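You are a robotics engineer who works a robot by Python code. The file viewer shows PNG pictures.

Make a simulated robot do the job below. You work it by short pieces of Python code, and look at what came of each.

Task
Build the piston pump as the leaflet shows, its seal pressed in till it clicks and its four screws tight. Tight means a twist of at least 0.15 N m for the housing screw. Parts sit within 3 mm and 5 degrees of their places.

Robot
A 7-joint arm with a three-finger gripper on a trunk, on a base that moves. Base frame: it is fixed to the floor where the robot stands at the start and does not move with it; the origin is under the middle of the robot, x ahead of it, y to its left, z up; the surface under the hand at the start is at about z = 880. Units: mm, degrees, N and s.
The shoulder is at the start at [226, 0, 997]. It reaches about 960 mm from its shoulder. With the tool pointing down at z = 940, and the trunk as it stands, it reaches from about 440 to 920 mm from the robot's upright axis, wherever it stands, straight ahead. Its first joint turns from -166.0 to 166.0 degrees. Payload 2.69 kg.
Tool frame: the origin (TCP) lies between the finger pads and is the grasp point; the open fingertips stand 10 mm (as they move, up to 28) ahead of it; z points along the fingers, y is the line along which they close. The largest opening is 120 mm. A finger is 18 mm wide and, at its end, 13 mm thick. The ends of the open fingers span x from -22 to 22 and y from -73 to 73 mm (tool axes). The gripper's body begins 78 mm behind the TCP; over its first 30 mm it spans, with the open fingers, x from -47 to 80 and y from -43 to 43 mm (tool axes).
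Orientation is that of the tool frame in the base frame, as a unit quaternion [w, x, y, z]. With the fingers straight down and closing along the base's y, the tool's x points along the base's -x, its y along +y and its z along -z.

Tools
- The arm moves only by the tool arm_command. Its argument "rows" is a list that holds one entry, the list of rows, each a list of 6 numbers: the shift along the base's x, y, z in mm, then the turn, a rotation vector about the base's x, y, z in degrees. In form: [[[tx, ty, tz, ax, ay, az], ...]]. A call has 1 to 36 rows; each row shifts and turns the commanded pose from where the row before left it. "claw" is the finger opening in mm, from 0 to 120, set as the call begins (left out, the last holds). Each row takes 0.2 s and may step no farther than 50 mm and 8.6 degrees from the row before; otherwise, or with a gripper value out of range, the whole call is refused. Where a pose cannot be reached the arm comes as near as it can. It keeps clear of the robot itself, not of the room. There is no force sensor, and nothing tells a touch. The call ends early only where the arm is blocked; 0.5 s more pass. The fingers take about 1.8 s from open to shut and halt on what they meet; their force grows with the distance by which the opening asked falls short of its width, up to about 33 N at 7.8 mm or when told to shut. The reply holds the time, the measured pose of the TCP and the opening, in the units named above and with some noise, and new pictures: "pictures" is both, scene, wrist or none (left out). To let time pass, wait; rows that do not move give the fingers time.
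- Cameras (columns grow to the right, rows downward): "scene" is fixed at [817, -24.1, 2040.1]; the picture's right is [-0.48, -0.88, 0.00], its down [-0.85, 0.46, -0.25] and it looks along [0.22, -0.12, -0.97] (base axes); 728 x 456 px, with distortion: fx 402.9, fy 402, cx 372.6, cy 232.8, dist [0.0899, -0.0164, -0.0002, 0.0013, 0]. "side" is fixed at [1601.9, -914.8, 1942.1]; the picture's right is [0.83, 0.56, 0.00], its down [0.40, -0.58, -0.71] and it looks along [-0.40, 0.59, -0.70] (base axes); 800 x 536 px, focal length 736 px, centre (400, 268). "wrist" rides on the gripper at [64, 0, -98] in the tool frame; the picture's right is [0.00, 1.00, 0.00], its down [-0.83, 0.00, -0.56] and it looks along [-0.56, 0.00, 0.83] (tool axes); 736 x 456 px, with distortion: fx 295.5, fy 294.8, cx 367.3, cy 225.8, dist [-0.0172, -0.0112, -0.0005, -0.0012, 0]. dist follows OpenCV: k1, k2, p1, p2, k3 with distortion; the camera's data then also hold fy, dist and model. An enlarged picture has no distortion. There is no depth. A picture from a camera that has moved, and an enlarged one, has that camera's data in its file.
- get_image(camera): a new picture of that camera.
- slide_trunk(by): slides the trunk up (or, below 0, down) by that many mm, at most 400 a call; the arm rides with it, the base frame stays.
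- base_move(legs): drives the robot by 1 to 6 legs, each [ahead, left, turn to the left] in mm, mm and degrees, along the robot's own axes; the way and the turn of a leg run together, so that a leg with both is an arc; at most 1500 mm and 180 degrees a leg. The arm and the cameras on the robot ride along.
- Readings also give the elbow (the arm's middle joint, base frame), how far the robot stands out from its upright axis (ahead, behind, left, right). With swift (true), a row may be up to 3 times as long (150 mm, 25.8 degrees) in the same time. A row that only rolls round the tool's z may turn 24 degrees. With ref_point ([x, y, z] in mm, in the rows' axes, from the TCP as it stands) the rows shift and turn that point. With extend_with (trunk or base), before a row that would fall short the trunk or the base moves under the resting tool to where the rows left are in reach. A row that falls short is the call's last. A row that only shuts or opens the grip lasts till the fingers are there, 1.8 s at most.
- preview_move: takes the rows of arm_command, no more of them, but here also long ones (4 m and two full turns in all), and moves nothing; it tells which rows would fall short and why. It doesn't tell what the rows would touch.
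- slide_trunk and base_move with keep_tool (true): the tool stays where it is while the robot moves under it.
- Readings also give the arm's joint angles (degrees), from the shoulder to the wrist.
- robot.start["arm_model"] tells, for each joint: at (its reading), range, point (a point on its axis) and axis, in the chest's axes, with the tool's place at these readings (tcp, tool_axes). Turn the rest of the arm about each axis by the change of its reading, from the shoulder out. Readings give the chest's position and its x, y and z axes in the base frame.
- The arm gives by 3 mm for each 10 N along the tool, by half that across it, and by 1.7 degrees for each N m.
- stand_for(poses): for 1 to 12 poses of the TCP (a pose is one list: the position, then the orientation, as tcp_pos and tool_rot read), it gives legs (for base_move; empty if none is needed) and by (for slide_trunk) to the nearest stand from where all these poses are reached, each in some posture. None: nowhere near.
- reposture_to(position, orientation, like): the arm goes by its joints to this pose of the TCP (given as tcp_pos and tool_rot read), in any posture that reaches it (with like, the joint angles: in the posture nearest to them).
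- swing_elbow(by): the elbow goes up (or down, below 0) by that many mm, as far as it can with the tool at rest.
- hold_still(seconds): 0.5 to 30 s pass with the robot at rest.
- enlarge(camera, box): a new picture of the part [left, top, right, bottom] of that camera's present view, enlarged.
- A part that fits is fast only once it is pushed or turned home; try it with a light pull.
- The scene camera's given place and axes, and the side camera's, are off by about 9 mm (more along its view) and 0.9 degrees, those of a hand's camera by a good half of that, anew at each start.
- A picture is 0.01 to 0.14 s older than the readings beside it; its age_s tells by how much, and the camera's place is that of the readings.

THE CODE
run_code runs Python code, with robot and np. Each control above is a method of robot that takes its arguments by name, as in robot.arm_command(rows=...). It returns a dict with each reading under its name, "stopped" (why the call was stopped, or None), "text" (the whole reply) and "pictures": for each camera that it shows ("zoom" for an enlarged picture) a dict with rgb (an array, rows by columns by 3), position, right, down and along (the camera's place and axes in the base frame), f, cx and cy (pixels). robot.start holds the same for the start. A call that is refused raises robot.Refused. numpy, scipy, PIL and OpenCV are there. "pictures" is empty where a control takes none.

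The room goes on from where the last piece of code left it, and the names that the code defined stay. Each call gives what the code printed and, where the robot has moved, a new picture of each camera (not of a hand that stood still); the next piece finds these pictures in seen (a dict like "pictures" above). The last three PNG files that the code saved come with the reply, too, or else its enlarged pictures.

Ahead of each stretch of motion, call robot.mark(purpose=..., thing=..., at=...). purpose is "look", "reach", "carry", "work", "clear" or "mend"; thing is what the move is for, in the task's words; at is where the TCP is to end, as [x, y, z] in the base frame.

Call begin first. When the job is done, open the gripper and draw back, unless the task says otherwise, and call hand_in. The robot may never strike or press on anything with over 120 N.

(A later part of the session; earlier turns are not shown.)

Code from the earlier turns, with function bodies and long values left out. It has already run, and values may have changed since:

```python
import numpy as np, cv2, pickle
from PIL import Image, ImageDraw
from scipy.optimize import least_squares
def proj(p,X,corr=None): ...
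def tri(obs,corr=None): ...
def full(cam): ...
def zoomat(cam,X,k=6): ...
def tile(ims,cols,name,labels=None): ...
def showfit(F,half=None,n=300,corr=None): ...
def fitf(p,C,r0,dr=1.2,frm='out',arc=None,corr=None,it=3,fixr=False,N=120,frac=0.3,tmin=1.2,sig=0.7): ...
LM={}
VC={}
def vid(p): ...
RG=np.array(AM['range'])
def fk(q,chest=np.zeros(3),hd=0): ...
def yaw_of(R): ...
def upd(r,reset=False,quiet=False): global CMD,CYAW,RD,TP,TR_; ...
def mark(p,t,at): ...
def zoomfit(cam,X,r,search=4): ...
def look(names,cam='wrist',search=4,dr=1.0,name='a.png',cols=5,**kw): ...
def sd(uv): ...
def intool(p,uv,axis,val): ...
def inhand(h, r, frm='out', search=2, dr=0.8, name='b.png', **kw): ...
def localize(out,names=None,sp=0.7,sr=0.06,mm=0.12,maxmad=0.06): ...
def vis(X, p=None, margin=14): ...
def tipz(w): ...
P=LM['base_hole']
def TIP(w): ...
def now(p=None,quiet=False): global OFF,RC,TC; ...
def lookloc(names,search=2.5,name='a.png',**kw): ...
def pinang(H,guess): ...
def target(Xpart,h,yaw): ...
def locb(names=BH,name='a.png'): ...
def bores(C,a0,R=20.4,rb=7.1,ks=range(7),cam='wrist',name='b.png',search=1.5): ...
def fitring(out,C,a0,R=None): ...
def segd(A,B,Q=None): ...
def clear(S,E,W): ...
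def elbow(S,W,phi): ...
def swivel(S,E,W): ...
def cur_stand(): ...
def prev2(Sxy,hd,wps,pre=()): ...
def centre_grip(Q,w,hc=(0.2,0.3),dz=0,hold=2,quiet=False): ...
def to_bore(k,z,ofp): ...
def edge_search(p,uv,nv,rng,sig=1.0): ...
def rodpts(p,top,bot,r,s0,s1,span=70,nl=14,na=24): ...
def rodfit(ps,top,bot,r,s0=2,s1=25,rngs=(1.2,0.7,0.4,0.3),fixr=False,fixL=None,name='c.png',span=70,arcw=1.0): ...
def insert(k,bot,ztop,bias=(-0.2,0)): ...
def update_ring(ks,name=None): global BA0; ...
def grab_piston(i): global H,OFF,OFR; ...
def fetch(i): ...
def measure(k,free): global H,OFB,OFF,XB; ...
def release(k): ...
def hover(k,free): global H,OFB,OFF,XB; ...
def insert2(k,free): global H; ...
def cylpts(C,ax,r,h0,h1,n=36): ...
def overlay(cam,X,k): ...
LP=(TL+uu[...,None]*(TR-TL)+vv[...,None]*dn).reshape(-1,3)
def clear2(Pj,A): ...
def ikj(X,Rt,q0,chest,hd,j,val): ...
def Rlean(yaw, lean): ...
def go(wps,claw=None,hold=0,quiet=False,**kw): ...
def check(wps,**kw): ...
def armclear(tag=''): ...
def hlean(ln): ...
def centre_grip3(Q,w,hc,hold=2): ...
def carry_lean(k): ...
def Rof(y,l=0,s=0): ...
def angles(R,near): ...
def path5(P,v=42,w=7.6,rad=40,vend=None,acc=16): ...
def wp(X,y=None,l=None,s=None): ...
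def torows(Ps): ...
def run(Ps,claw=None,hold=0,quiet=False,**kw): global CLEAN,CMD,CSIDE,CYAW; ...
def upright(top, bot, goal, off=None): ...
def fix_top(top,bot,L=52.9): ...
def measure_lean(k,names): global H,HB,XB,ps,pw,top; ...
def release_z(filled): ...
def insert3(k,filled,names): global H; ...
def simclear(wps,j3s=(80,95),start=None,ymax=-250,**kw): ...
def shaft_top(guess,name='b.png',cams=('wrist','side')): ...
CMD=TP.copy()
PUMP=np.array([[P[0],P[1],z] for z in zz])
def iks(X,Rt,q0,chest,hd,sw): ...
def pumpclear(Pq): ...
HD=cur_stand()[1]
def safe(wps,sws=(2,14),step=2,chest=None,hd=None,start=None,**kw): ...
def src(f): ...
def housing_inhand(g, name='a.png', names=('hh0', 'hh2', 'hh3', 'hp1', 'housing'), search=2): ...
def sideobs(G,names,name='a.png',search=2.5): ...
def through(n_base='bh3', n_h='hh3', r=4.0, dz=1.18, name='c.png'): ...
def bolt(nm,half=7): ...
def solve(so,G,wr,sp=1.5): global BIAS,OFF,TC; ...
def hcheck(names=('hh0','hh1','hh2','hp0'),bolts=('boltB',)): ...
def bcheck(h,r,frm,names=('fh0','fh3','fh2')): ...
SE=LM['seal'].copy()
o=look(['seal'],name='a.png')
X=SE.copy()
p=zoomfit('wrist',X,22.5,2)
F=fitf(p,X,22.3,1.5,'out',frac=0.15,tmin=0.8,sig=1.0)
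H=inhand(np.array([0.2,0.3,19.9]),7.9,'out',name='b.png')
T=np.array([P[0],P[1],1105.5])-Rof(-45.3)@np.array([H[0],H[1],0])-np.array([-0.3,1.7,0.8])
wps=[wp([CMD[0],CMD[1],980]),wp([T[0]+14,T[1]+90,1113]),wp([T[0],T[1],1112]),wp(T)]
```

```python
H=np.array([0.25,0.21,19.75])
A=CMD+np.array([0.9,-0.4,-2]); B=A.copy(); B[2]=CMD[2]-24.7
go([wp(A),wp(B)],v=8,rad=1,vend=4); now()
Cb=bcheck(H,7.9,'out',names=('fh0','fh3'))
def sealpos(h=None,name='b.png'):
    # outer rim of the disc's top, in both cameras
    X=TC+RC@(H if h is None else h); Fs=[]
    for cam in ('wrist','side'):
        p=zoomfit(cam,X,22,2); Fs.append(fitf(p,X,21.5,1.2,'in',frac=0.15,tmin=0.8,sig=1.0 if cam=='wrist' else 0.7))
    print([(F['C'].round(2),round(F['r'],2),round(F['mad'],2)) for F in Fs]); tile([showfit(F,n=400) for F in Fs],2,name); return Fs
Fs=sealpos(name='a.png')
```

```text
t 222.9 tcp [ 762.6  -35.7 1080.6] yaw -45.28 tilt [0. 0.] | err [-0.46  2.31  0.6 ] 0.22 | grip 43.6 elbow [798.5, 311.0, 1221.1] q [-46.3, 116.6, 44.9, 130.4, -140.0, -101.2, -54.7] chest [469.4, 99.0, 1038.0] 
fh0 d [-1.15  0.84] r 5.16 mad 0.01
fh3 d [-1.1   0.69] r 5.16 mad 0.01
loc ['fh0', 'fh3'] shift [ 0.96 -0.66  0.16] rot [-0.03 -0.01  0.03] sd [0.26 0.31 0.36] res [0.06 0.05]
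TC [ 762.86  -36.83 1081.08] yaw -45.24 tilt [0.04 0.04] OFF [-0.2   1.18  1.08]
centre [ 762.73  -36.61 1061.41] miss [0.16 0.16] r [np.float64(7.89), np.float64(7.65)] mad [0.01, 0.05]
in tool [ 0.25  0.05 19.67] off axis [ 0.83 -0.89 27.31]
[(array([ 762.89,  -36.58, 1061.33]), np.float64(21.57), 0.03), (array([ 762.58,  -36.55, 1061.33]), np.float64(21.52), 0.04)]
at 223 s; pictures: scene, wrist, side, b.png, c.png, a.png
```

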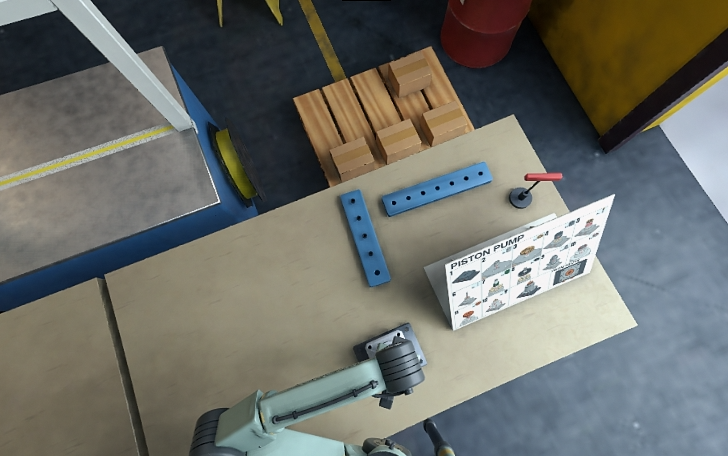

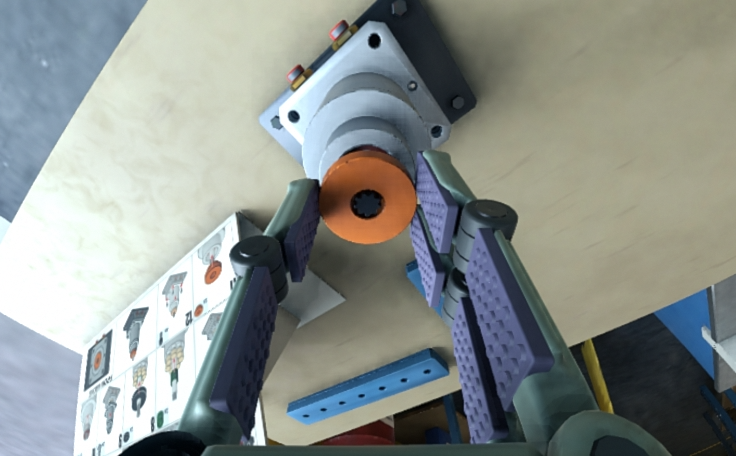

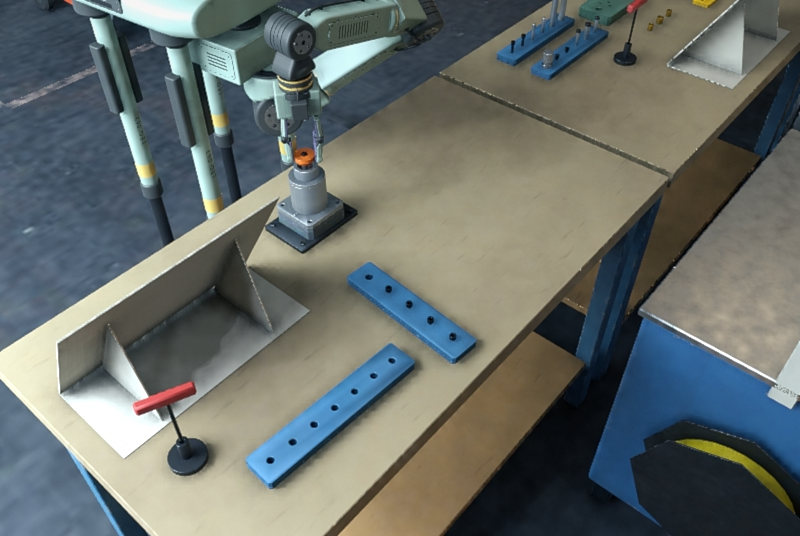

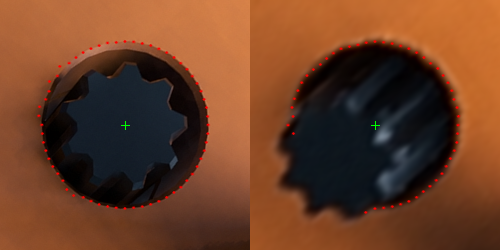

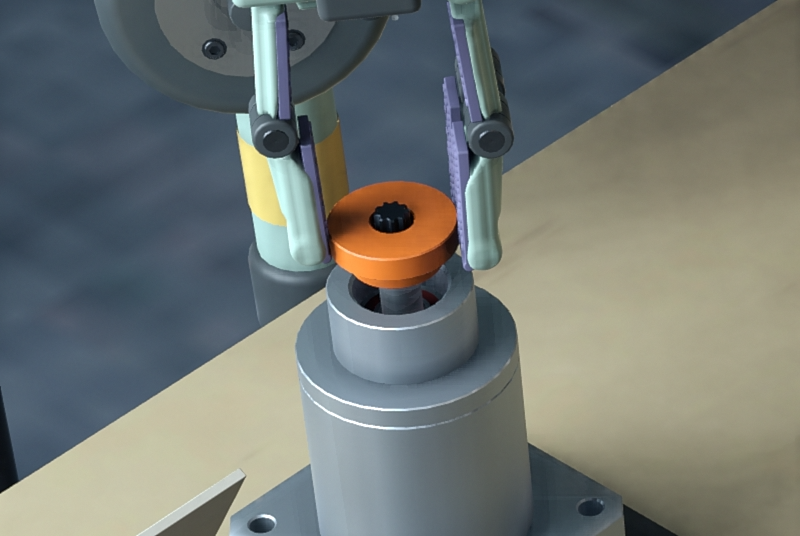

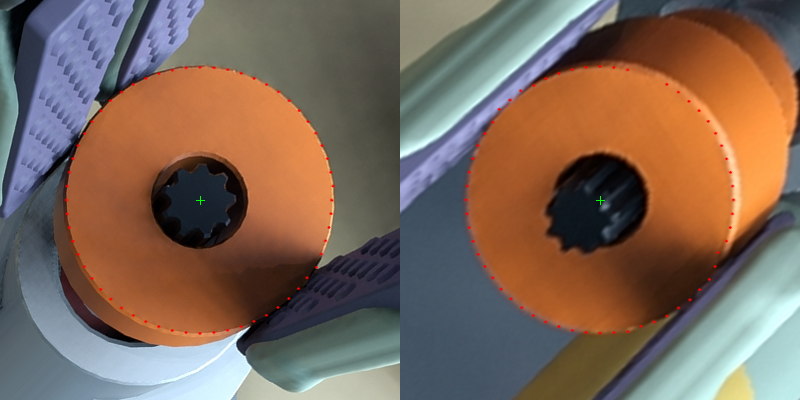

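```python
mark('work','seal',[P[0],P[1],1062.8])
A=CMD+np.array([-0.7,0.6,-1.0]); B=A.copy(); B[2]=CMD[2]-18.3
go([wp(A),wp(B)],v=3.5,rad=0.5,vend=2.5); now()
def sealcheck():
    o=look(['fh0','fh3'],search=2,name=None); localize(o,mm=0.1)
    Fs=sealpos(name='a.png'); X=tri([(F['p'],F['uv']) for F in Fs]); X=X[0] if isinstance(X,tuple) else X
    print('seal top',X,'above rim',X-LM['neck'],'in tool',RC.T@(X-TC),'CMD z',CMD[2])
    Image.fromarray(zoomat('side',[762,-35,1030],6)['rgb']).save('c.png'); return X
X=sealcheck()
```

```text
t 224.5 tcp [ 761.3  -36.1 1064. ] yaw -45.28 tilt [0. 0.] | err [-1.06  1.31  2.3 ] 0.22 | grip 43.6 elbow [807.3, 312.9, 1209.1] q [-45.3, 114.4, 46.1, 132.8, -138.2, -100.6, -56.4] chest [470.3, 100.5, 1036.9] 
fh0 d [-0.58  0.33] r 5.15 mad 0.01
fh3 d [-0.52  0.14] r 5.15 mad 0.01
loc ['fh0', 'fh3'] shift [ 0.44 -0.18  0.18] rot [-0.01 -0.01  0.03] sd [0.24 0.28 0.34] res [0.07 0.07]
TC [ 762.56  -36.25 1063.57] yaw -45.18 tilt [-0.04  0.04] OFF [0.21 1.16 1.87]
[(array([ 762.57,  -35.99, 1043.82]), np.float64(21.57), 0.03), (array([ 761.95,  -35.61, 1043.82]), np.float64(21.5), 0.07)]
seal top [ 762.36  -35.9  1044.19] above rim [ 0.46 -0.18 10.09] in tool [ 0.37  0.1  19.38] CMD z 1061.7
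at 225 s; pictures: scene, wrist, side, a.png, c.png
```

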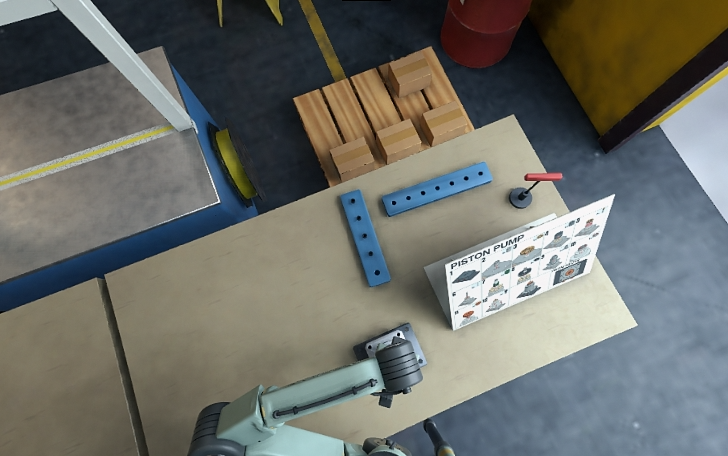

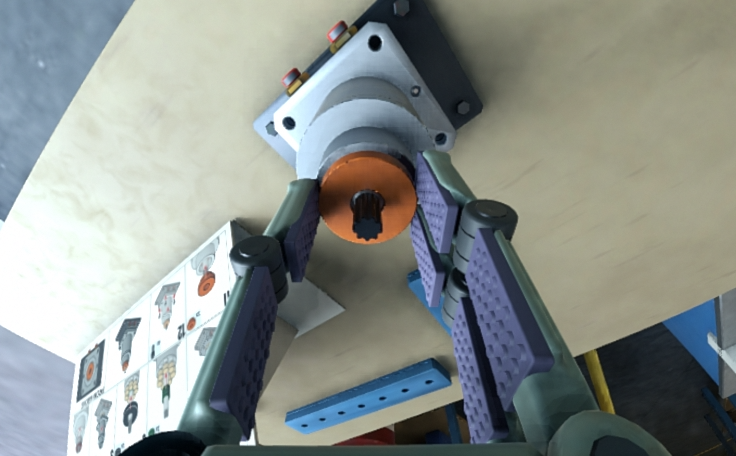

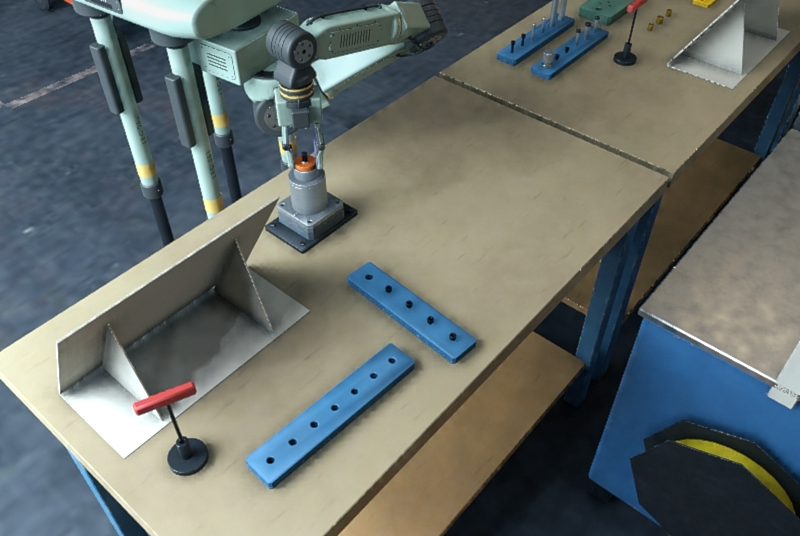

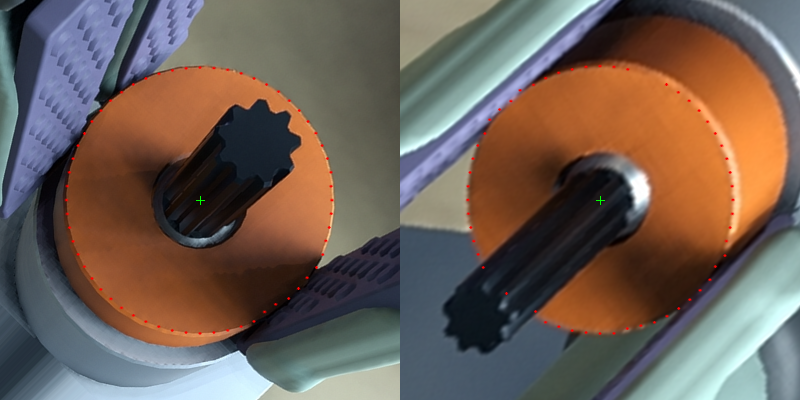

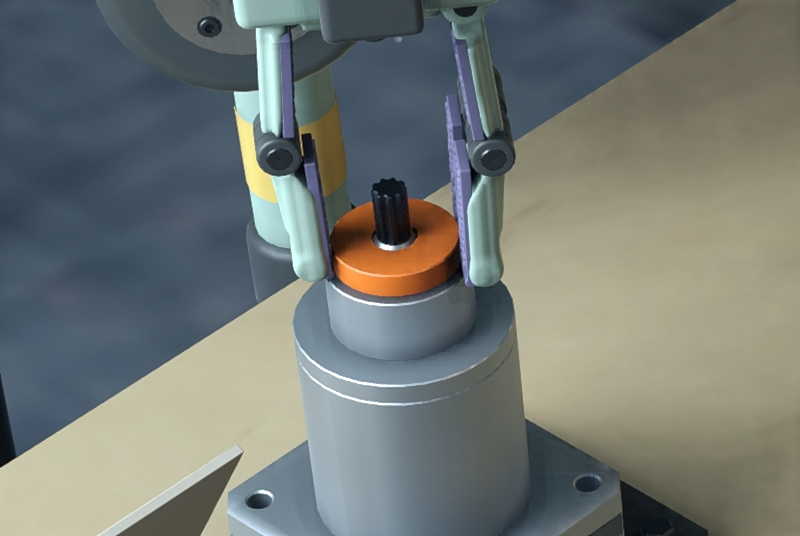

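```python
SZ0=zoomat('side',[762,-35,1030],6); Z_TOUCH=CMD[2]
go([wp(CMD+np.array([-0.2,0.1,-10]))],v=2.5,vend=2,hold=1); now()
X=sealcheck()
SZ1=zoomat('side',[762,-35,1030],6)
tile([cv2.resize(s['rgb'][170:370,300:500],None,fx=3,fy=3,interpolation=cv2.INTER_CUBIC) for s in (SZ0,SZ1)],2,'b.png')
```

```text
t 225.8 tcp [ 761.3  -34.3 1061.6] yaw -45.03 tilt [ 0.17 -0.19] | err [-0.86  3.01  9.9 ] 0.47 | grip 43.6 elbow [808.7, 311.9, 1206.1] q [-45.3, 114.1, 46.2, 133.1, -137.8, -100.4, -56.5] chest [468.5, 100.2, 1036.9] 
fh0 d [-2.05  1.14] r 5.03 mad 0.01
fh3 d [-0.12  0.8 ] r 5.04 mad 0.01
loc ['fh0', 'fh3'] shift [-0.08 -0.75  4.64] rot [-0.03 -0.02  0.02] sd [0.25 0.33 0.45] res [0.13 0.12]
TC [ 761.9   -36.16 1061.71] yaw -45.14 tilt [ 0.3 -0.1] OFF [-0.26  1.15 10.01]
[(array([ 762.1 ,  -35.99, 1041.96]), np.float64(21.6), 0.03), (array([ 760.87,  -34.6 , 1041.96]), np.float64(21.5), 0.08)]
seal top [ 761.73  -35.57 1042.92] above rim [-0.17  0.15  8.82] in tool [ 0.63  0.25 18.79] CMD z 1051.7
at 226 s; pictures: scene, wrist, side, a.png, c.png, b.png
```

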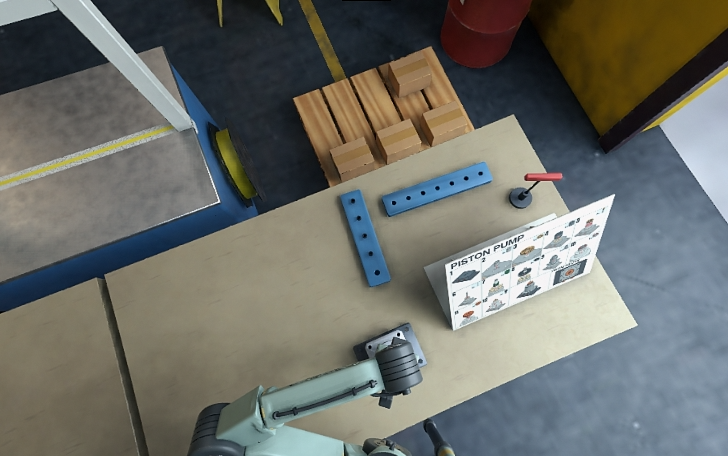

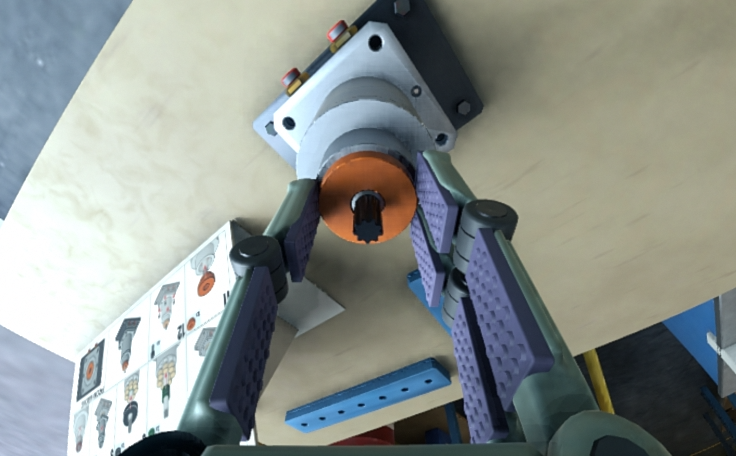

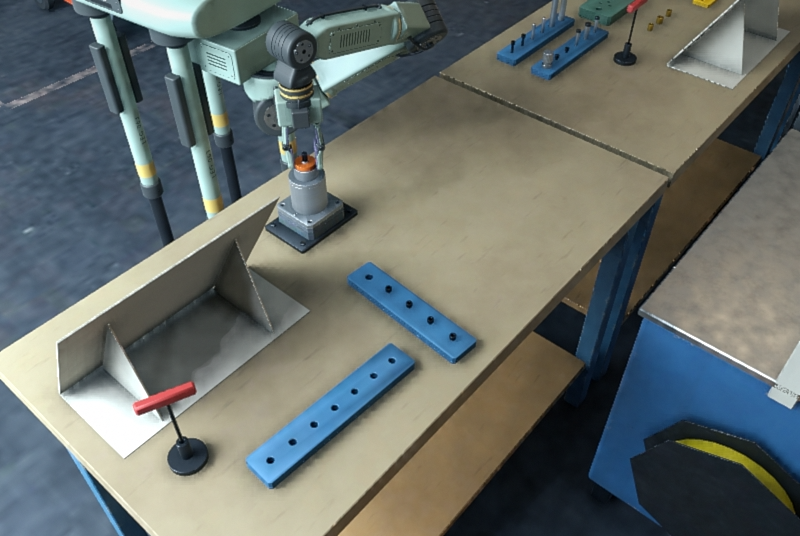

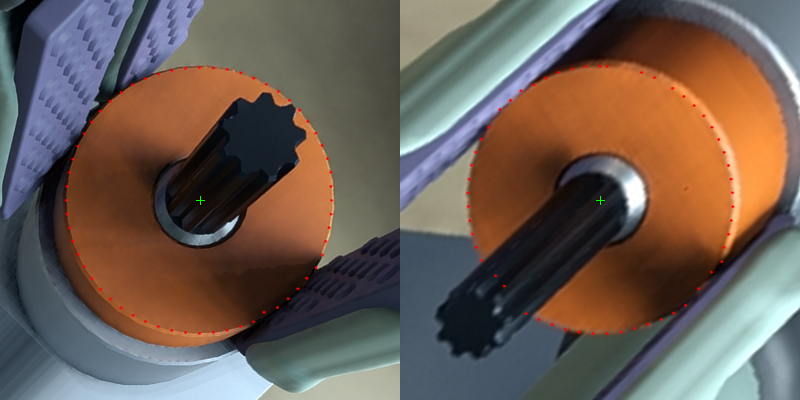

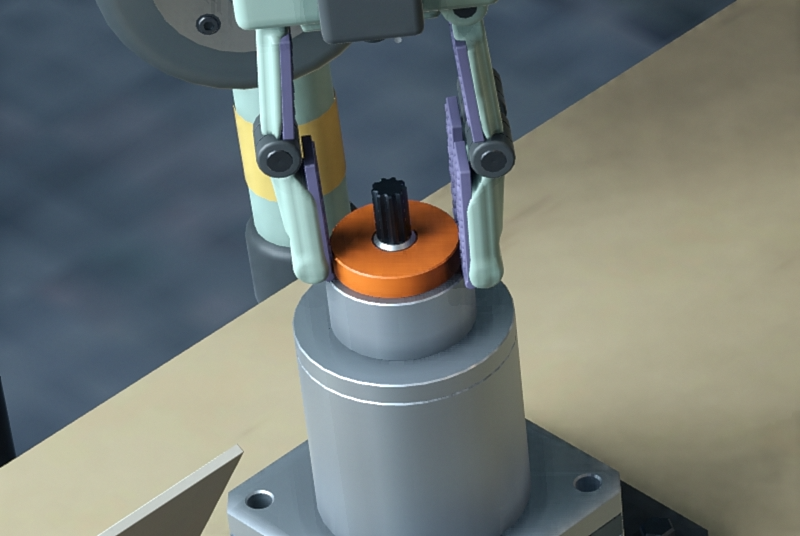

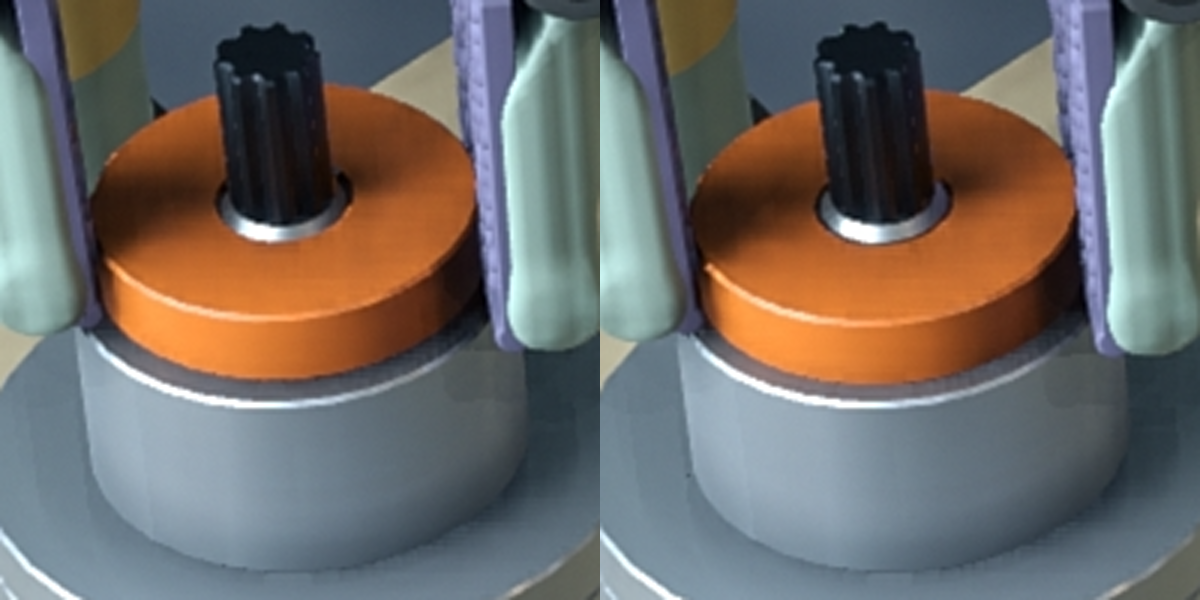

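```python
go([wp(CMD+np.array([0,0,12.8]))],v=3.5,vend=2); now()
X=sealcheck()
SZ2=zoomat('side',[762,-35,1030],6)
tile([cv2.resize(s['rgb'][170:370,300:500],None,fx=3,fy=3,interpolation=cv2.INTER_CUBIC) for s in (SZ1,SZ2)],2,'b.png')
o=look(['fh0','fh1','fh2'],cam='side',search=3,name=None)
Image.fromarray(zoomat('side',[762,-35,965],6)['rgb']).save('c.png')
```

```text
t 226.9 tcp [ 761.6  -34.3 1062.1] yaw -45.28 tilt [-0.06  0.15] | err [-0.56  3.01 -2.4 ] 0.22 | grip 43.6 elbow [813.2, 308.9, 1206.6] q [-45.2, 114.2, 46.0, 132.9, -138.2, -100.7, -56.5] chest [469.7, 99.5, 1035.6] 
fh0 d [2.49 0.81] r 5.32 mad 0.01
fh3 d [-0.19  1.11] r 5.34 mad 0.01
no landmark
[(array([ 762.03,  -35.38, 1049.93]), np.float64(21.6), 0.03), (array([ 760.31,  -34.61, 1049.93]), np.float64(21.1), 0.24)]
seal top [ 761.41  -35.26 1050.84] above rim [-0.49  0.46 16.74] in tool [ 0.48 -0.12 18.84] CMD z 1064.5
fh0 d [-0.2   0.62] r 5.12 mad 0.07
fh1 d [-0.14  0.43] r 5.14 mad 0.05
fh2 d [-0.37  0.75] r 5.16 mad 0.05
at 227 s; pictures: scene, wrist, side, a.png, b.png, c.png
```

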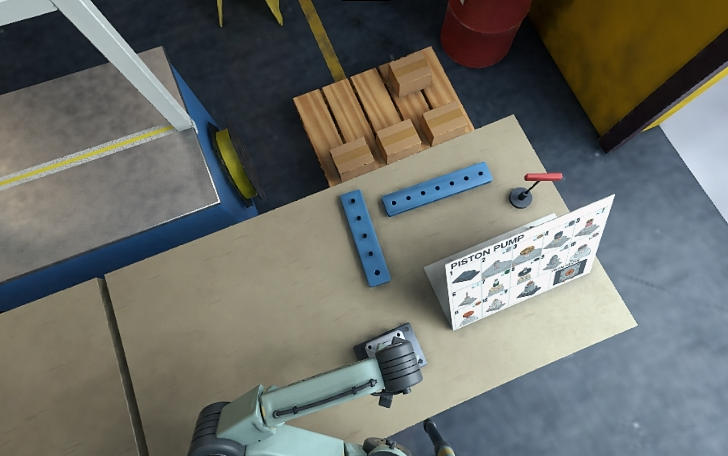

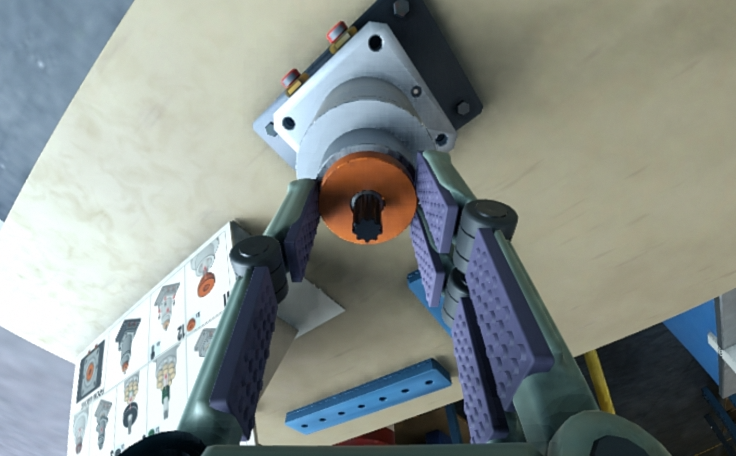

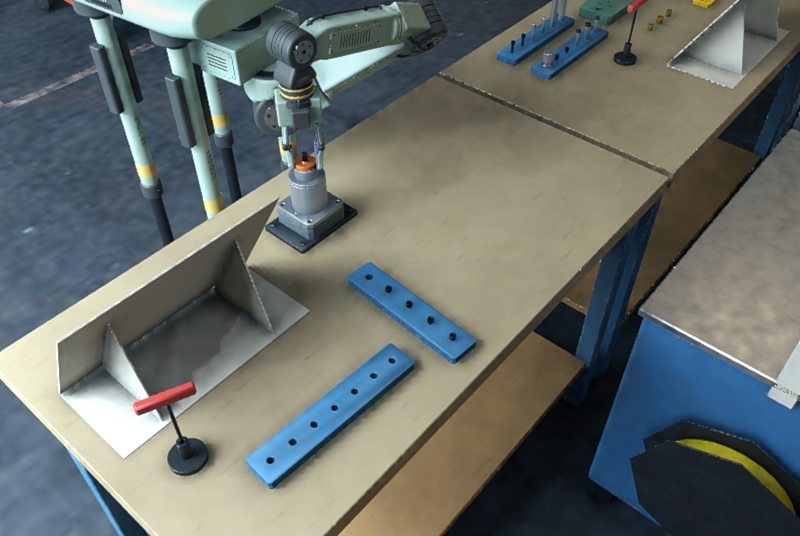

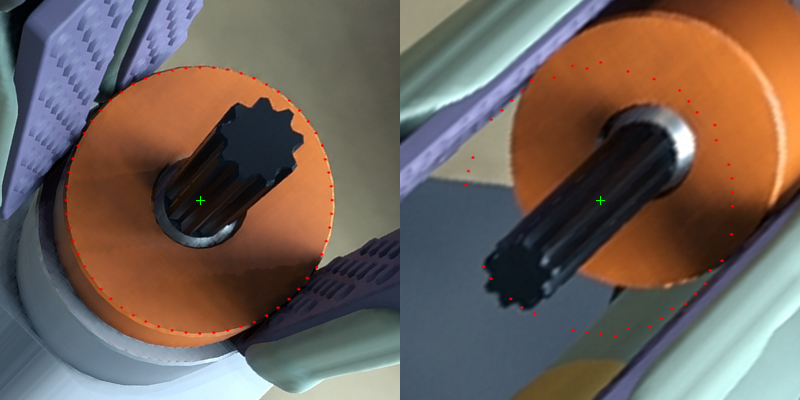

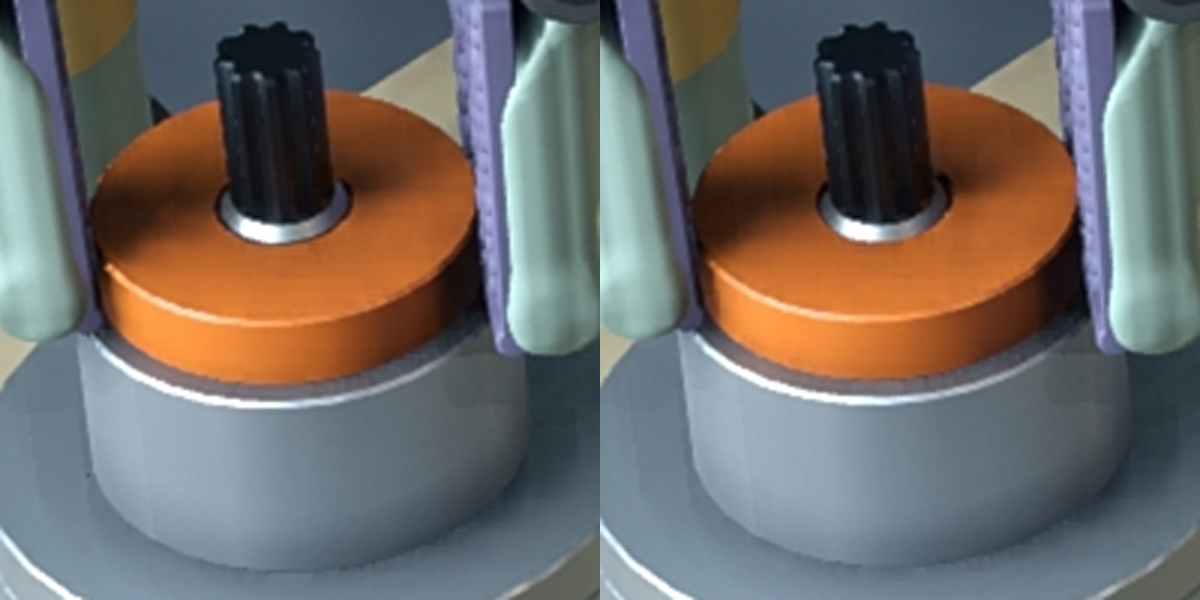

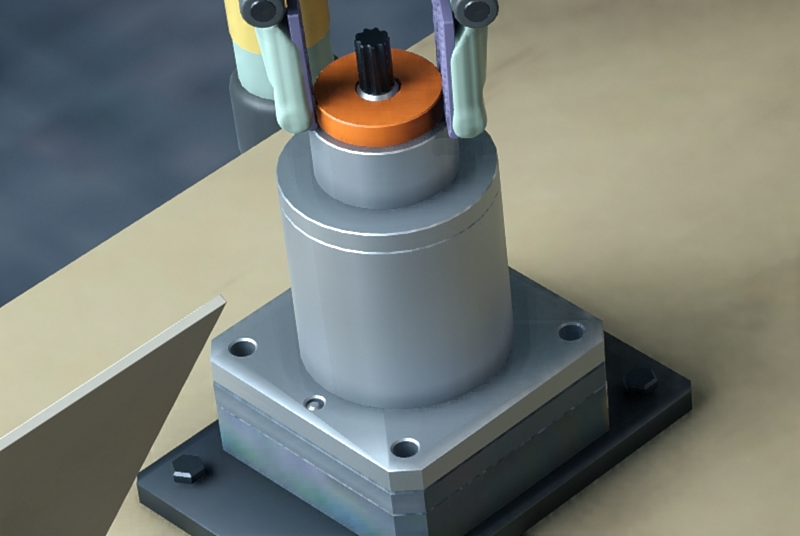

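```python
def shift(A,B,box):
    l,t,r,b=box; a=cv2.cvtColor(A['rgb'][t:b,l:r],cv2.COLOR_RGB2GRAY).astype(np.float32); c=cv2.cvtColor(B['rgb'][t:b,l:r],cv2.COLOR_RGB2GRAY).astype(np.float32)
    M=np.eye(2,3,dtype=np.float32); cc,M=cv2.findTransformECC(a,c,M,cv2.MOTION_TRANSLATION,(3,100,1e-6),None,3); return M[:,2].round(2),round(cc,3)
for nm,(A,B) in {'touch->press':(SZ0,SZ1),'press->pull':(SZ1,SZ2)}.items():
    print(nm,'seal',shift(A,B,(350,262,440,290)),'housing',shift(A,B,(310,345,500,420)),'px (2.2 px per mm of height)')
# repair my pose estimate from the readings
BIAS=np.array([0.6,-1.7,0.3]); p=full('wrist'); VC.pop(vid(p),None); OFF=np.array([0,1.2,-1.6]); now(); print(TC,OFF)
Image.fromarray(zoomat('side',TC+[0,0,95],4)['rgb']).save('a.png')
Image.fromarray(zoomat('side',(LM['screw1']+LM['screw2'])/2,4)['rgb']).save('b.png')
Image.fromarray(zoomat('side',LM['keystand']+[0,0,60],4.5)['rgb']).save('c.png')
```

```text
touch->press seal (array([0.16, 1.62], dtype=float32), 0.995) housing (array([ 0.3 , -0.04], dtype=float32), 0.997) px (2.2 px per mm of height)
press->pull seal (array([ 1.42, -1.42], dtype=float32), 0.956) housing (array([ 0.55, -1.48], dtype=float32), 0.977) px (2.2 px per mm of height)
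[ 761.98  -35.54 1062.71] [ 0.   1.2 -1.6]
at 227 s; pictures: a.png, b.png, c.png
```

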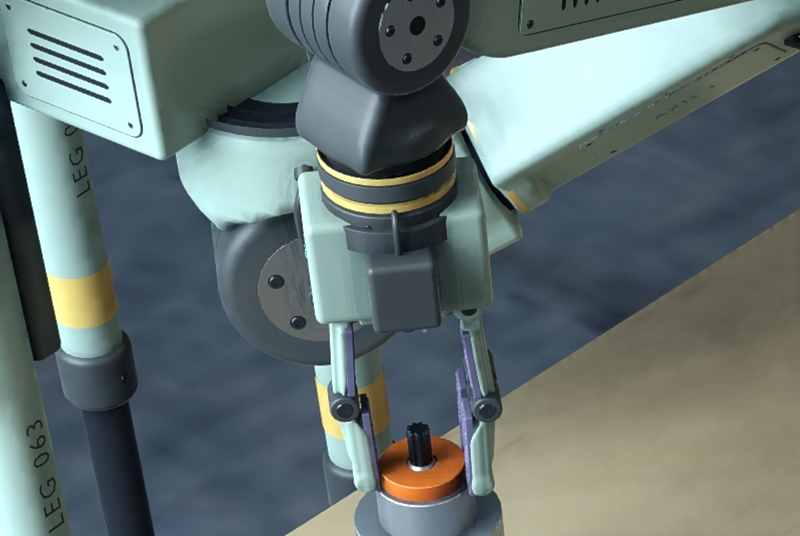

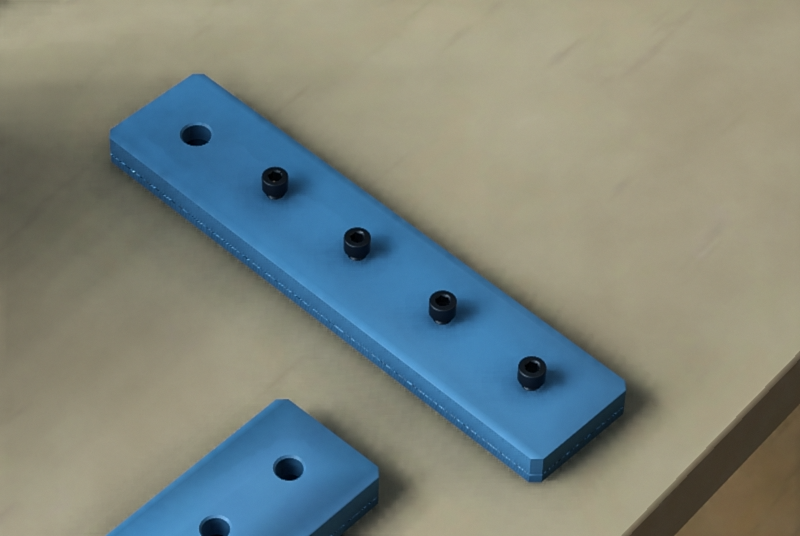

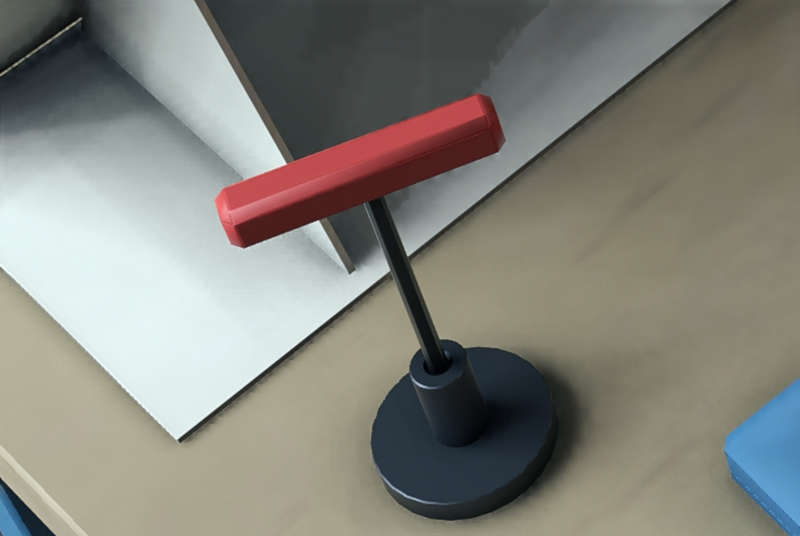

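```python
pw=full('wrist')
for uv in [(210,446),(368,446),(530,445)]: print('body edge',intool(pw,uv,2,-78))
ps=zoomat('side',TC+[0,0,45],6)
def box(ps,im,x0,x1,y0,y1,z0,z1,col):
    c=np.array([[x,y,z] for x in (x0,x1) for y in (y0,y1) for z in (z0,z1)]); uv=proj(ps,TC+c@RC.T)
    for i in range(8):
        for j in range(i+1,8):
            if bin(i^j).count('1')==1: cv2.line(im,tuple(np.round(uv[i]).astype(int)),tuple(np.round(uv[j]).astype(int)),col,1,cv2.LINE_AA)
im=ps['rgb'].copy(); w=43.6/2
box(ps,im,-24,24,-43,43,-78,-140,(255,0,0)); box(ps,im,-47,-24,-17,17,-82,-130,(255,255,0))
box(ps,im,-9,9,-w-13,-w,26.6,-18,(0,255,0)); box(ps,im,-22,22,w,w+13,26.6,-18,(0,255,0))
Image.fromarray(im).save('a.png')
for nm,uv in {'joint -y centre':(254,249),'joint -y outer':(230,253),'joint +y centre':(489,210),'joint +y outer':(517,219)}.items():
    print(nm,[intool(pw,uv,0,x).round(1) for x in ((9,11,13) if '-y' in nm else (22,24,26))])
Image.fromarray(cv2.resize(pw['rgb'][130:330,200:560],None,fx=3,fy=3,interpolation=cv2.INTER_CUBIC)).save('b.png')
```

```text
body edge [ 14.43 -24.06 -78.  ]
body edge [ 14.89  -1.08 -78.  ]
body edge [ 13.94  22.96 -78.  ]
joint -y centre [array([  9. , -35.1, -24.9]), array([ 11. , -33.9, -27.4]), array([ 13. , -32.7, -29.9])]
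joint -y outer [array([  9. , -41.6, -26.8]), array([ 11. , -40.2, -29.3]), array([ 13. , -38.7, -31.7])]
joint +y centre [array([ 22. ,  33.6, -23.5]), array([ 24. ,  32. , -26.8]), array([ 26. ,  30.3, -30.2])]
joint +y outer [array([ 22. ,  39.6, -28.2]), array([ 24. ,  37.7, -31.4]), array([ 26. ,  35.8, -34.5])]
at 227 s; pictures: a.png, b.png
```

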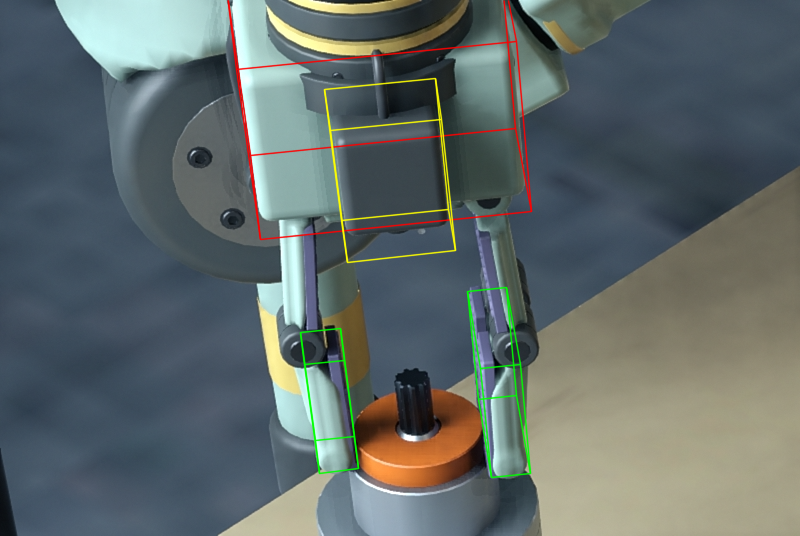

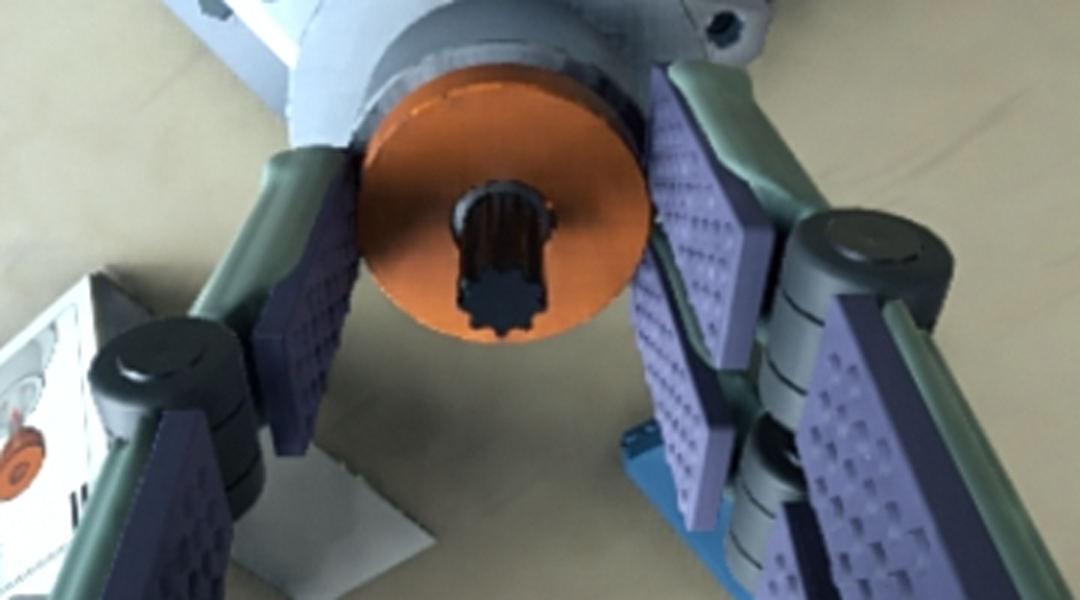

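```python
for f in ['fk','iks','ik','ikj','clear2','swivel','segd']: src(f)
print(np.array(PUMP)[[0,-1]], LP.shape)
q=np.array(RD['joint angles'],float); ch=np.array(RD['chest position']); p_,R_,Pj,A_=fk(q,ch,HD); print(Pj.round(),p_)
print(robot.start['arm_model'])
print({k:v for k,v in RD.items() if k not in('pictures','text')})
```

```text
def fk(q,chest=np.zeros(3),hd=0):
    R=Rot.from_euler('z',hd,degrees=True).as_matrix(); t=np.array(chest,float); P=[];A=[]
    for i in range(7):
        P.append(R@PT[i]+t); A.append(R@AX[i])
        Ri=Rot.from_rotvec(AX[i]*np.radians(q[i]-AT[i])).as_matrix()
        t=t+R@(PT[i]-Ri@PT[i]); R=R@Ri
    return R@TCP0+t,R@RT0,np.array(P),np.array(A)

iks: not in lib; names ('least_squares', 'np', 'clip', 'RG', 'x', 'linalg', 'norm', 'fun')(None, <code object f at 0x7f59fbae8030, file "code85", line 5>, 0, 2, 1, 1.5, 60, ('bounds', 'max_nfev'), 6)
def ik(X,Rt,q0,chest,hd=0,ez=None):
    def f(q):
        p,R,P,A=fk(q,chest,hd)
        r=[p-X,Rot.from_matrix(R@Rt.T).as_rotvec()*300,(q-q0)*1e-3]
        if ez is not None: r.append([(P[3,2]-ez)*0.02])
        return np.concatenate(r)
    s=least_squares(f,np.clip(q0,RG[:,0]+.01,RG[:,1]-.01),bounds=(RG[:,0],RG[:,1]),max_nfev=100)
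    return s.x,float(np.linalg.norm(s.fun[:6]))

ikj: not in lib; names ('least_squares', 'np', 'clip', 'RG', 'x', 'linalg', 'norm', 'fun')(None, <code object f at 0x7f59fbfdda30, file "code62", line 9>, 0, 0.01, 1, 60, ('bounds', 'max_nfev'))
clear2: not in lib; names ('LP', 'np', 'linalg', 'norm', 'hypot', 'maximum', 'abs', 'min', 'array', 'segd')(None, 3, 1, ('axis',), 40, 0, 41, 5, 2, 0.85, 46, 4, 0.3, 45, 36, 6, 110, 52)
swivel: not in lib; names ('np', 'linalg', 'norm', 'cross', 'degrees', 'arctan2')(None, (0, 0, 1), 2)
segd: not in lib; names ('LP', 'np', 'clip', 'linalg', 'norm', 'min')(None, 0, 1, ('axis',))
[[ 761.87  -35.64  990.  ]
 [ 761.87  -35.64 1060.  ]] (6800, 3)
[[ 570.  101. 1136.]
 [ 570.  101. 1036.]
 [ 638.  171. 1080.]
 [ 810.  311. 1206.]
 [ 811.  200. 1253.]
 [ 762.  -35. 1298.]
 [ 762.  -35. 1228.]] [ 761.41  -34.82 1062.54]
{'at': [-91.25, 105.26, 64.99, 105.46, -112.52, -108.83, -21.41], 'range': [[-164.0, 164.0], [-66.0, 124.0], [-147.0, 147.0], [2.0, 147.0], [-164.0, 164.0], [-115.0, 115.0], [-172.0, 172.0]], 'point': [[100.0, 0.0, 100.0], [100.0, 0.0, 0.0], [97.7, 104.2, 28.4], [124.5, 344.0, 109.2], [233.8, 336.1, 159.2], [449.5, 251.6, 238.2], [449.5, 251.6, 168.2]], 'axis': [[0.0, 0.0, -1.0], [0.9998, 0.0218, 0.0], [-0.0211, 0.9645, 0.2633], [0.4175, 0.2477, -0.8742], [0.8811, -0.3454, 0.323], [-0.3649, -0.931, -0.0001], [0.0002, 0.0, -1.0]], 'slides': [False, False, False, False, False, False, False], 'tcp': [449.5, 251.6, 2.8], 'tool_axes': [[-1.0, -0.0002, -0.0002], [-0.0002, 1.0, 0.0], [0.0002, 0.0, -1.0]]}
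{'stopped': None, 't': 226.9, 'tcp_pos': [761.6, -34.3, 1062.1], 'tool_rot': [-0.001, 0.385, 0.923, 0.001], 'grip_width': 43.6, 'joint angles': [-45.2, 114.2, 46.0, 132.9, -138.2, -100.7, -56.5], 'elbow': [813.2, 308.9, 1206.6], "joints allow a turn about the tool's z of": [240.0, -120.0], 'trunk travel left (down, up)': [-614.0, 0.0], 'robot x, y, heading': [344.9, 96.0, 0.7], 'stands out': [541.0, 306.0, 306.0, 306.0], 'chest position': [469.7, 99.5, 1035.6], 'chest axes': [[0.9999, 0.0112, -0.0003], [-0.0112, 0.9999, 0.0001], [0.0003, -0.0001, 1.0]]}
at 227 s; pictures: none, as the robot has not moved
```

```python
KEY=np.array([966,-597,1069.])
def evalstand(S,hd,poses,sw=6):
    ch=np.array([S[0]-100*np.cos(np.radians(hd)),S[1]-100*np.sin(np.radians(hd)),1036.]); out=[]
    for X,yaw in poses:
        az=np.degrees(np.arctan2(X[1]-S[1],X[0]-S[0]))-hd; d=np.hypot(X[0]-S[0],X[1]-S[1])
        q0=np.array([-(az+np.degrees(np.arccos(min(d/700,0.98)))*0.9),112,55,100,-125,-105,0.])
        # j7 is left free: take the yaw that the arm gives
        def f(q):
            p,R,Pq,A=fk(np.r_[q,0],ch,hd); return np.r_[p-X,R[:2,2]*300,(swivel(Pq[1],Pq[3],Pq[5])-sw)*0.05]
        s=least_squares(f,np.clip(q0[:6],RG[:6,0]+2,RG[:6,1]-2),bounds=(RG[:6,0]+1,RG[:6,1]-1),max_nfev=60)
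        p,R,Pq,A=fk(np.r_[s.x,0],ch,hd)
        out.append((np.linalg.norm(s.fun[:5]),clear2(Pq,A).min(),pumpclear(Pq),yaw_of(R),swivel(Pq[1],Pq[3],Pq[5]),s.x))
    return out
poses=[(KEY,0),(KEY+[0,0,55],0),(np.array([1000,-330,1125.]),0)]+[(np.r_[LM['bh%d'%i][:2],1135.],0) for i in range(4)]
import time; t0=time.time()
for Sx in (560,500,450):
    for Sy in (-60,-130,-200,-270,-340):
        o=evalstand((Sx,Sy),0,poses)
        print((Sx,Sy),'err',[int(a[0]) for a in o],'leaf',[int(a[1]) for a in o[:3]],'pump',[int(a[2]) for a in o],'head',[int(a[3]) for a in o],'sw',[int(a[4]) for a in o])
print(time.time()-t0)
```

```text
(560, -60) err [1, 19, 0, 0, 0, 0, 0] leaf [16, 55, 112] pump [101, 101, 13, 149, 120, 133, 173] head [-58, -59, -72, -52, -72, -77, -49] sw [6, 6, 5, 5, 5, 5, 5]
(560, -130) err [0, 0, 0, 0, 0, 0, 0] leaf [-5, 21, 112] pump [102, 115, 24, 155, 134, 160, 184] head [-77, -71, -69, -36, -55, -52, -29] sw [5, 5, 6, 6, 5, 5, 5]
(560, -200) err [0, 0, 0, 0, 0, 0, 0] leaf [-5, 13, 112] pump [133, 143, 47, 178, 164, 197, 207] head [-81, -77, -64, -22, -39, -31, -13] sw [5, 5, 6, 6, 6, 5, 6]
(560, -270) err [0, 0, 0, 0, 0, 0, 0] leaf [-6, 12, 112] pump [167, 178, 73, 206, 201, 239, 240] head [-82, -79, -57, -9, -24, -15, -1] sw [6, 5, 6, 6, 6, 6, 6]
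(560, -340) err [0, 0, 0, 0, 0, 0, 0] leaf [-5, 16, 111] pump [196, 210, 100, 224, 227, 258, 254] head [-80, -78, -48, 2, -11, -2, 9] sw [5, 6, 5, 6, 6, 6, 5]
(500, -60) err [29, 46, 0, 0, 0, 0, 0] leaf [29, 58, 112] pump [143, 145, 42, 191, 166, 183, 214] head [-53, -53, -61, -50, -67, -72, -50] sw [6, 6, 5, 6, 5, 5, 6]
(500, -130) err [0, 9, 0, 0, 0, 0, 0] leaf [27, 70, 112] pump [155, 178, 53, 197, 176, 202, 224] head [-61, -51, -59, -37, -53, -53, -33] sw [5, 12, 5, 6, 6, 5, 5]
(500, -200) err [0, 0, 0, 0, 0, 0, 0] leaf [11, 42, 112] pump [166, 184, 71, 213, 197, 232, 244] head [-69, -64, -55, -23, -39, -36, -19] sw [6, 5, 5, 6, 6, 6, 6]
(500, -270) err [0, 0, 0, 0, 0, 0, 0] leaf [10, 38, 108] pump [188, 206, 94, 230, 222, 255, 257] head [-71, -68, -49, -11, -25, -21, -6] sw [6, 5, 5, 5, 6, 6, 5]
(500, -340) err [0, 0, 0, 0, 0, 0, 0] leaf [17, 43, 104] pump [210, 230, 120, 223, 225, 257, 255] head [-70, -68, -42, 0, -13, -8, 4] sw [5, 5, 5, 5, 6, 6, 6]
(450, -60) err [54, 71, 0, 0, 0, 0, 0] leaf [34, 53, 99] pump [174, 177, 73, 226, 198, 222, 249] head [-50, -50, -50, -47, -62, -68, -50] sw [6, 6, 5, 6, 6, 6, 5]
(450, -130) err [18, 35, 0, 0, 0, 0, 0] leaf [38, 69, 102] pump [209, 210, 81, 229, 206, 238, 258] head [-46, -47, -50, -35, -50, -52, -35] sw [6, 5, 5, 6, 6, 6, 6]
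(450, -200) err [0, 2, 0, 0, 0, 0, 0] leaf [36, 81, 102] pump [210, 249, 97, 235, 218, 251, 259] head [-57, -43, -47, -23, -38, -37, -21] sw [6, 20, 6, 6, 6, 6, 6]
(450, -270) err [0, 0, 0, 0, 0, 0, 0] leaf [33, 66, 101] pump [218, 243, 117, 229, 220, 254, 257] head [-62, -57, -42, -11, -25, -23, -9] sw [5, 5, 6, 6, 6, 6, 6]
(450, -340) err [0, 0, 0, 0, 0, 0, 0] leaf [36, 66, 101] pump [233, 258, 142, 222, 224, 256, 255] head [-62, -58, -35, 0, -13, -10, 2] sw [6, 5, 6, 5, 6, 6, 6]
9.755683898925781
at 227 s; pictures: none, as the robot has not moved
```

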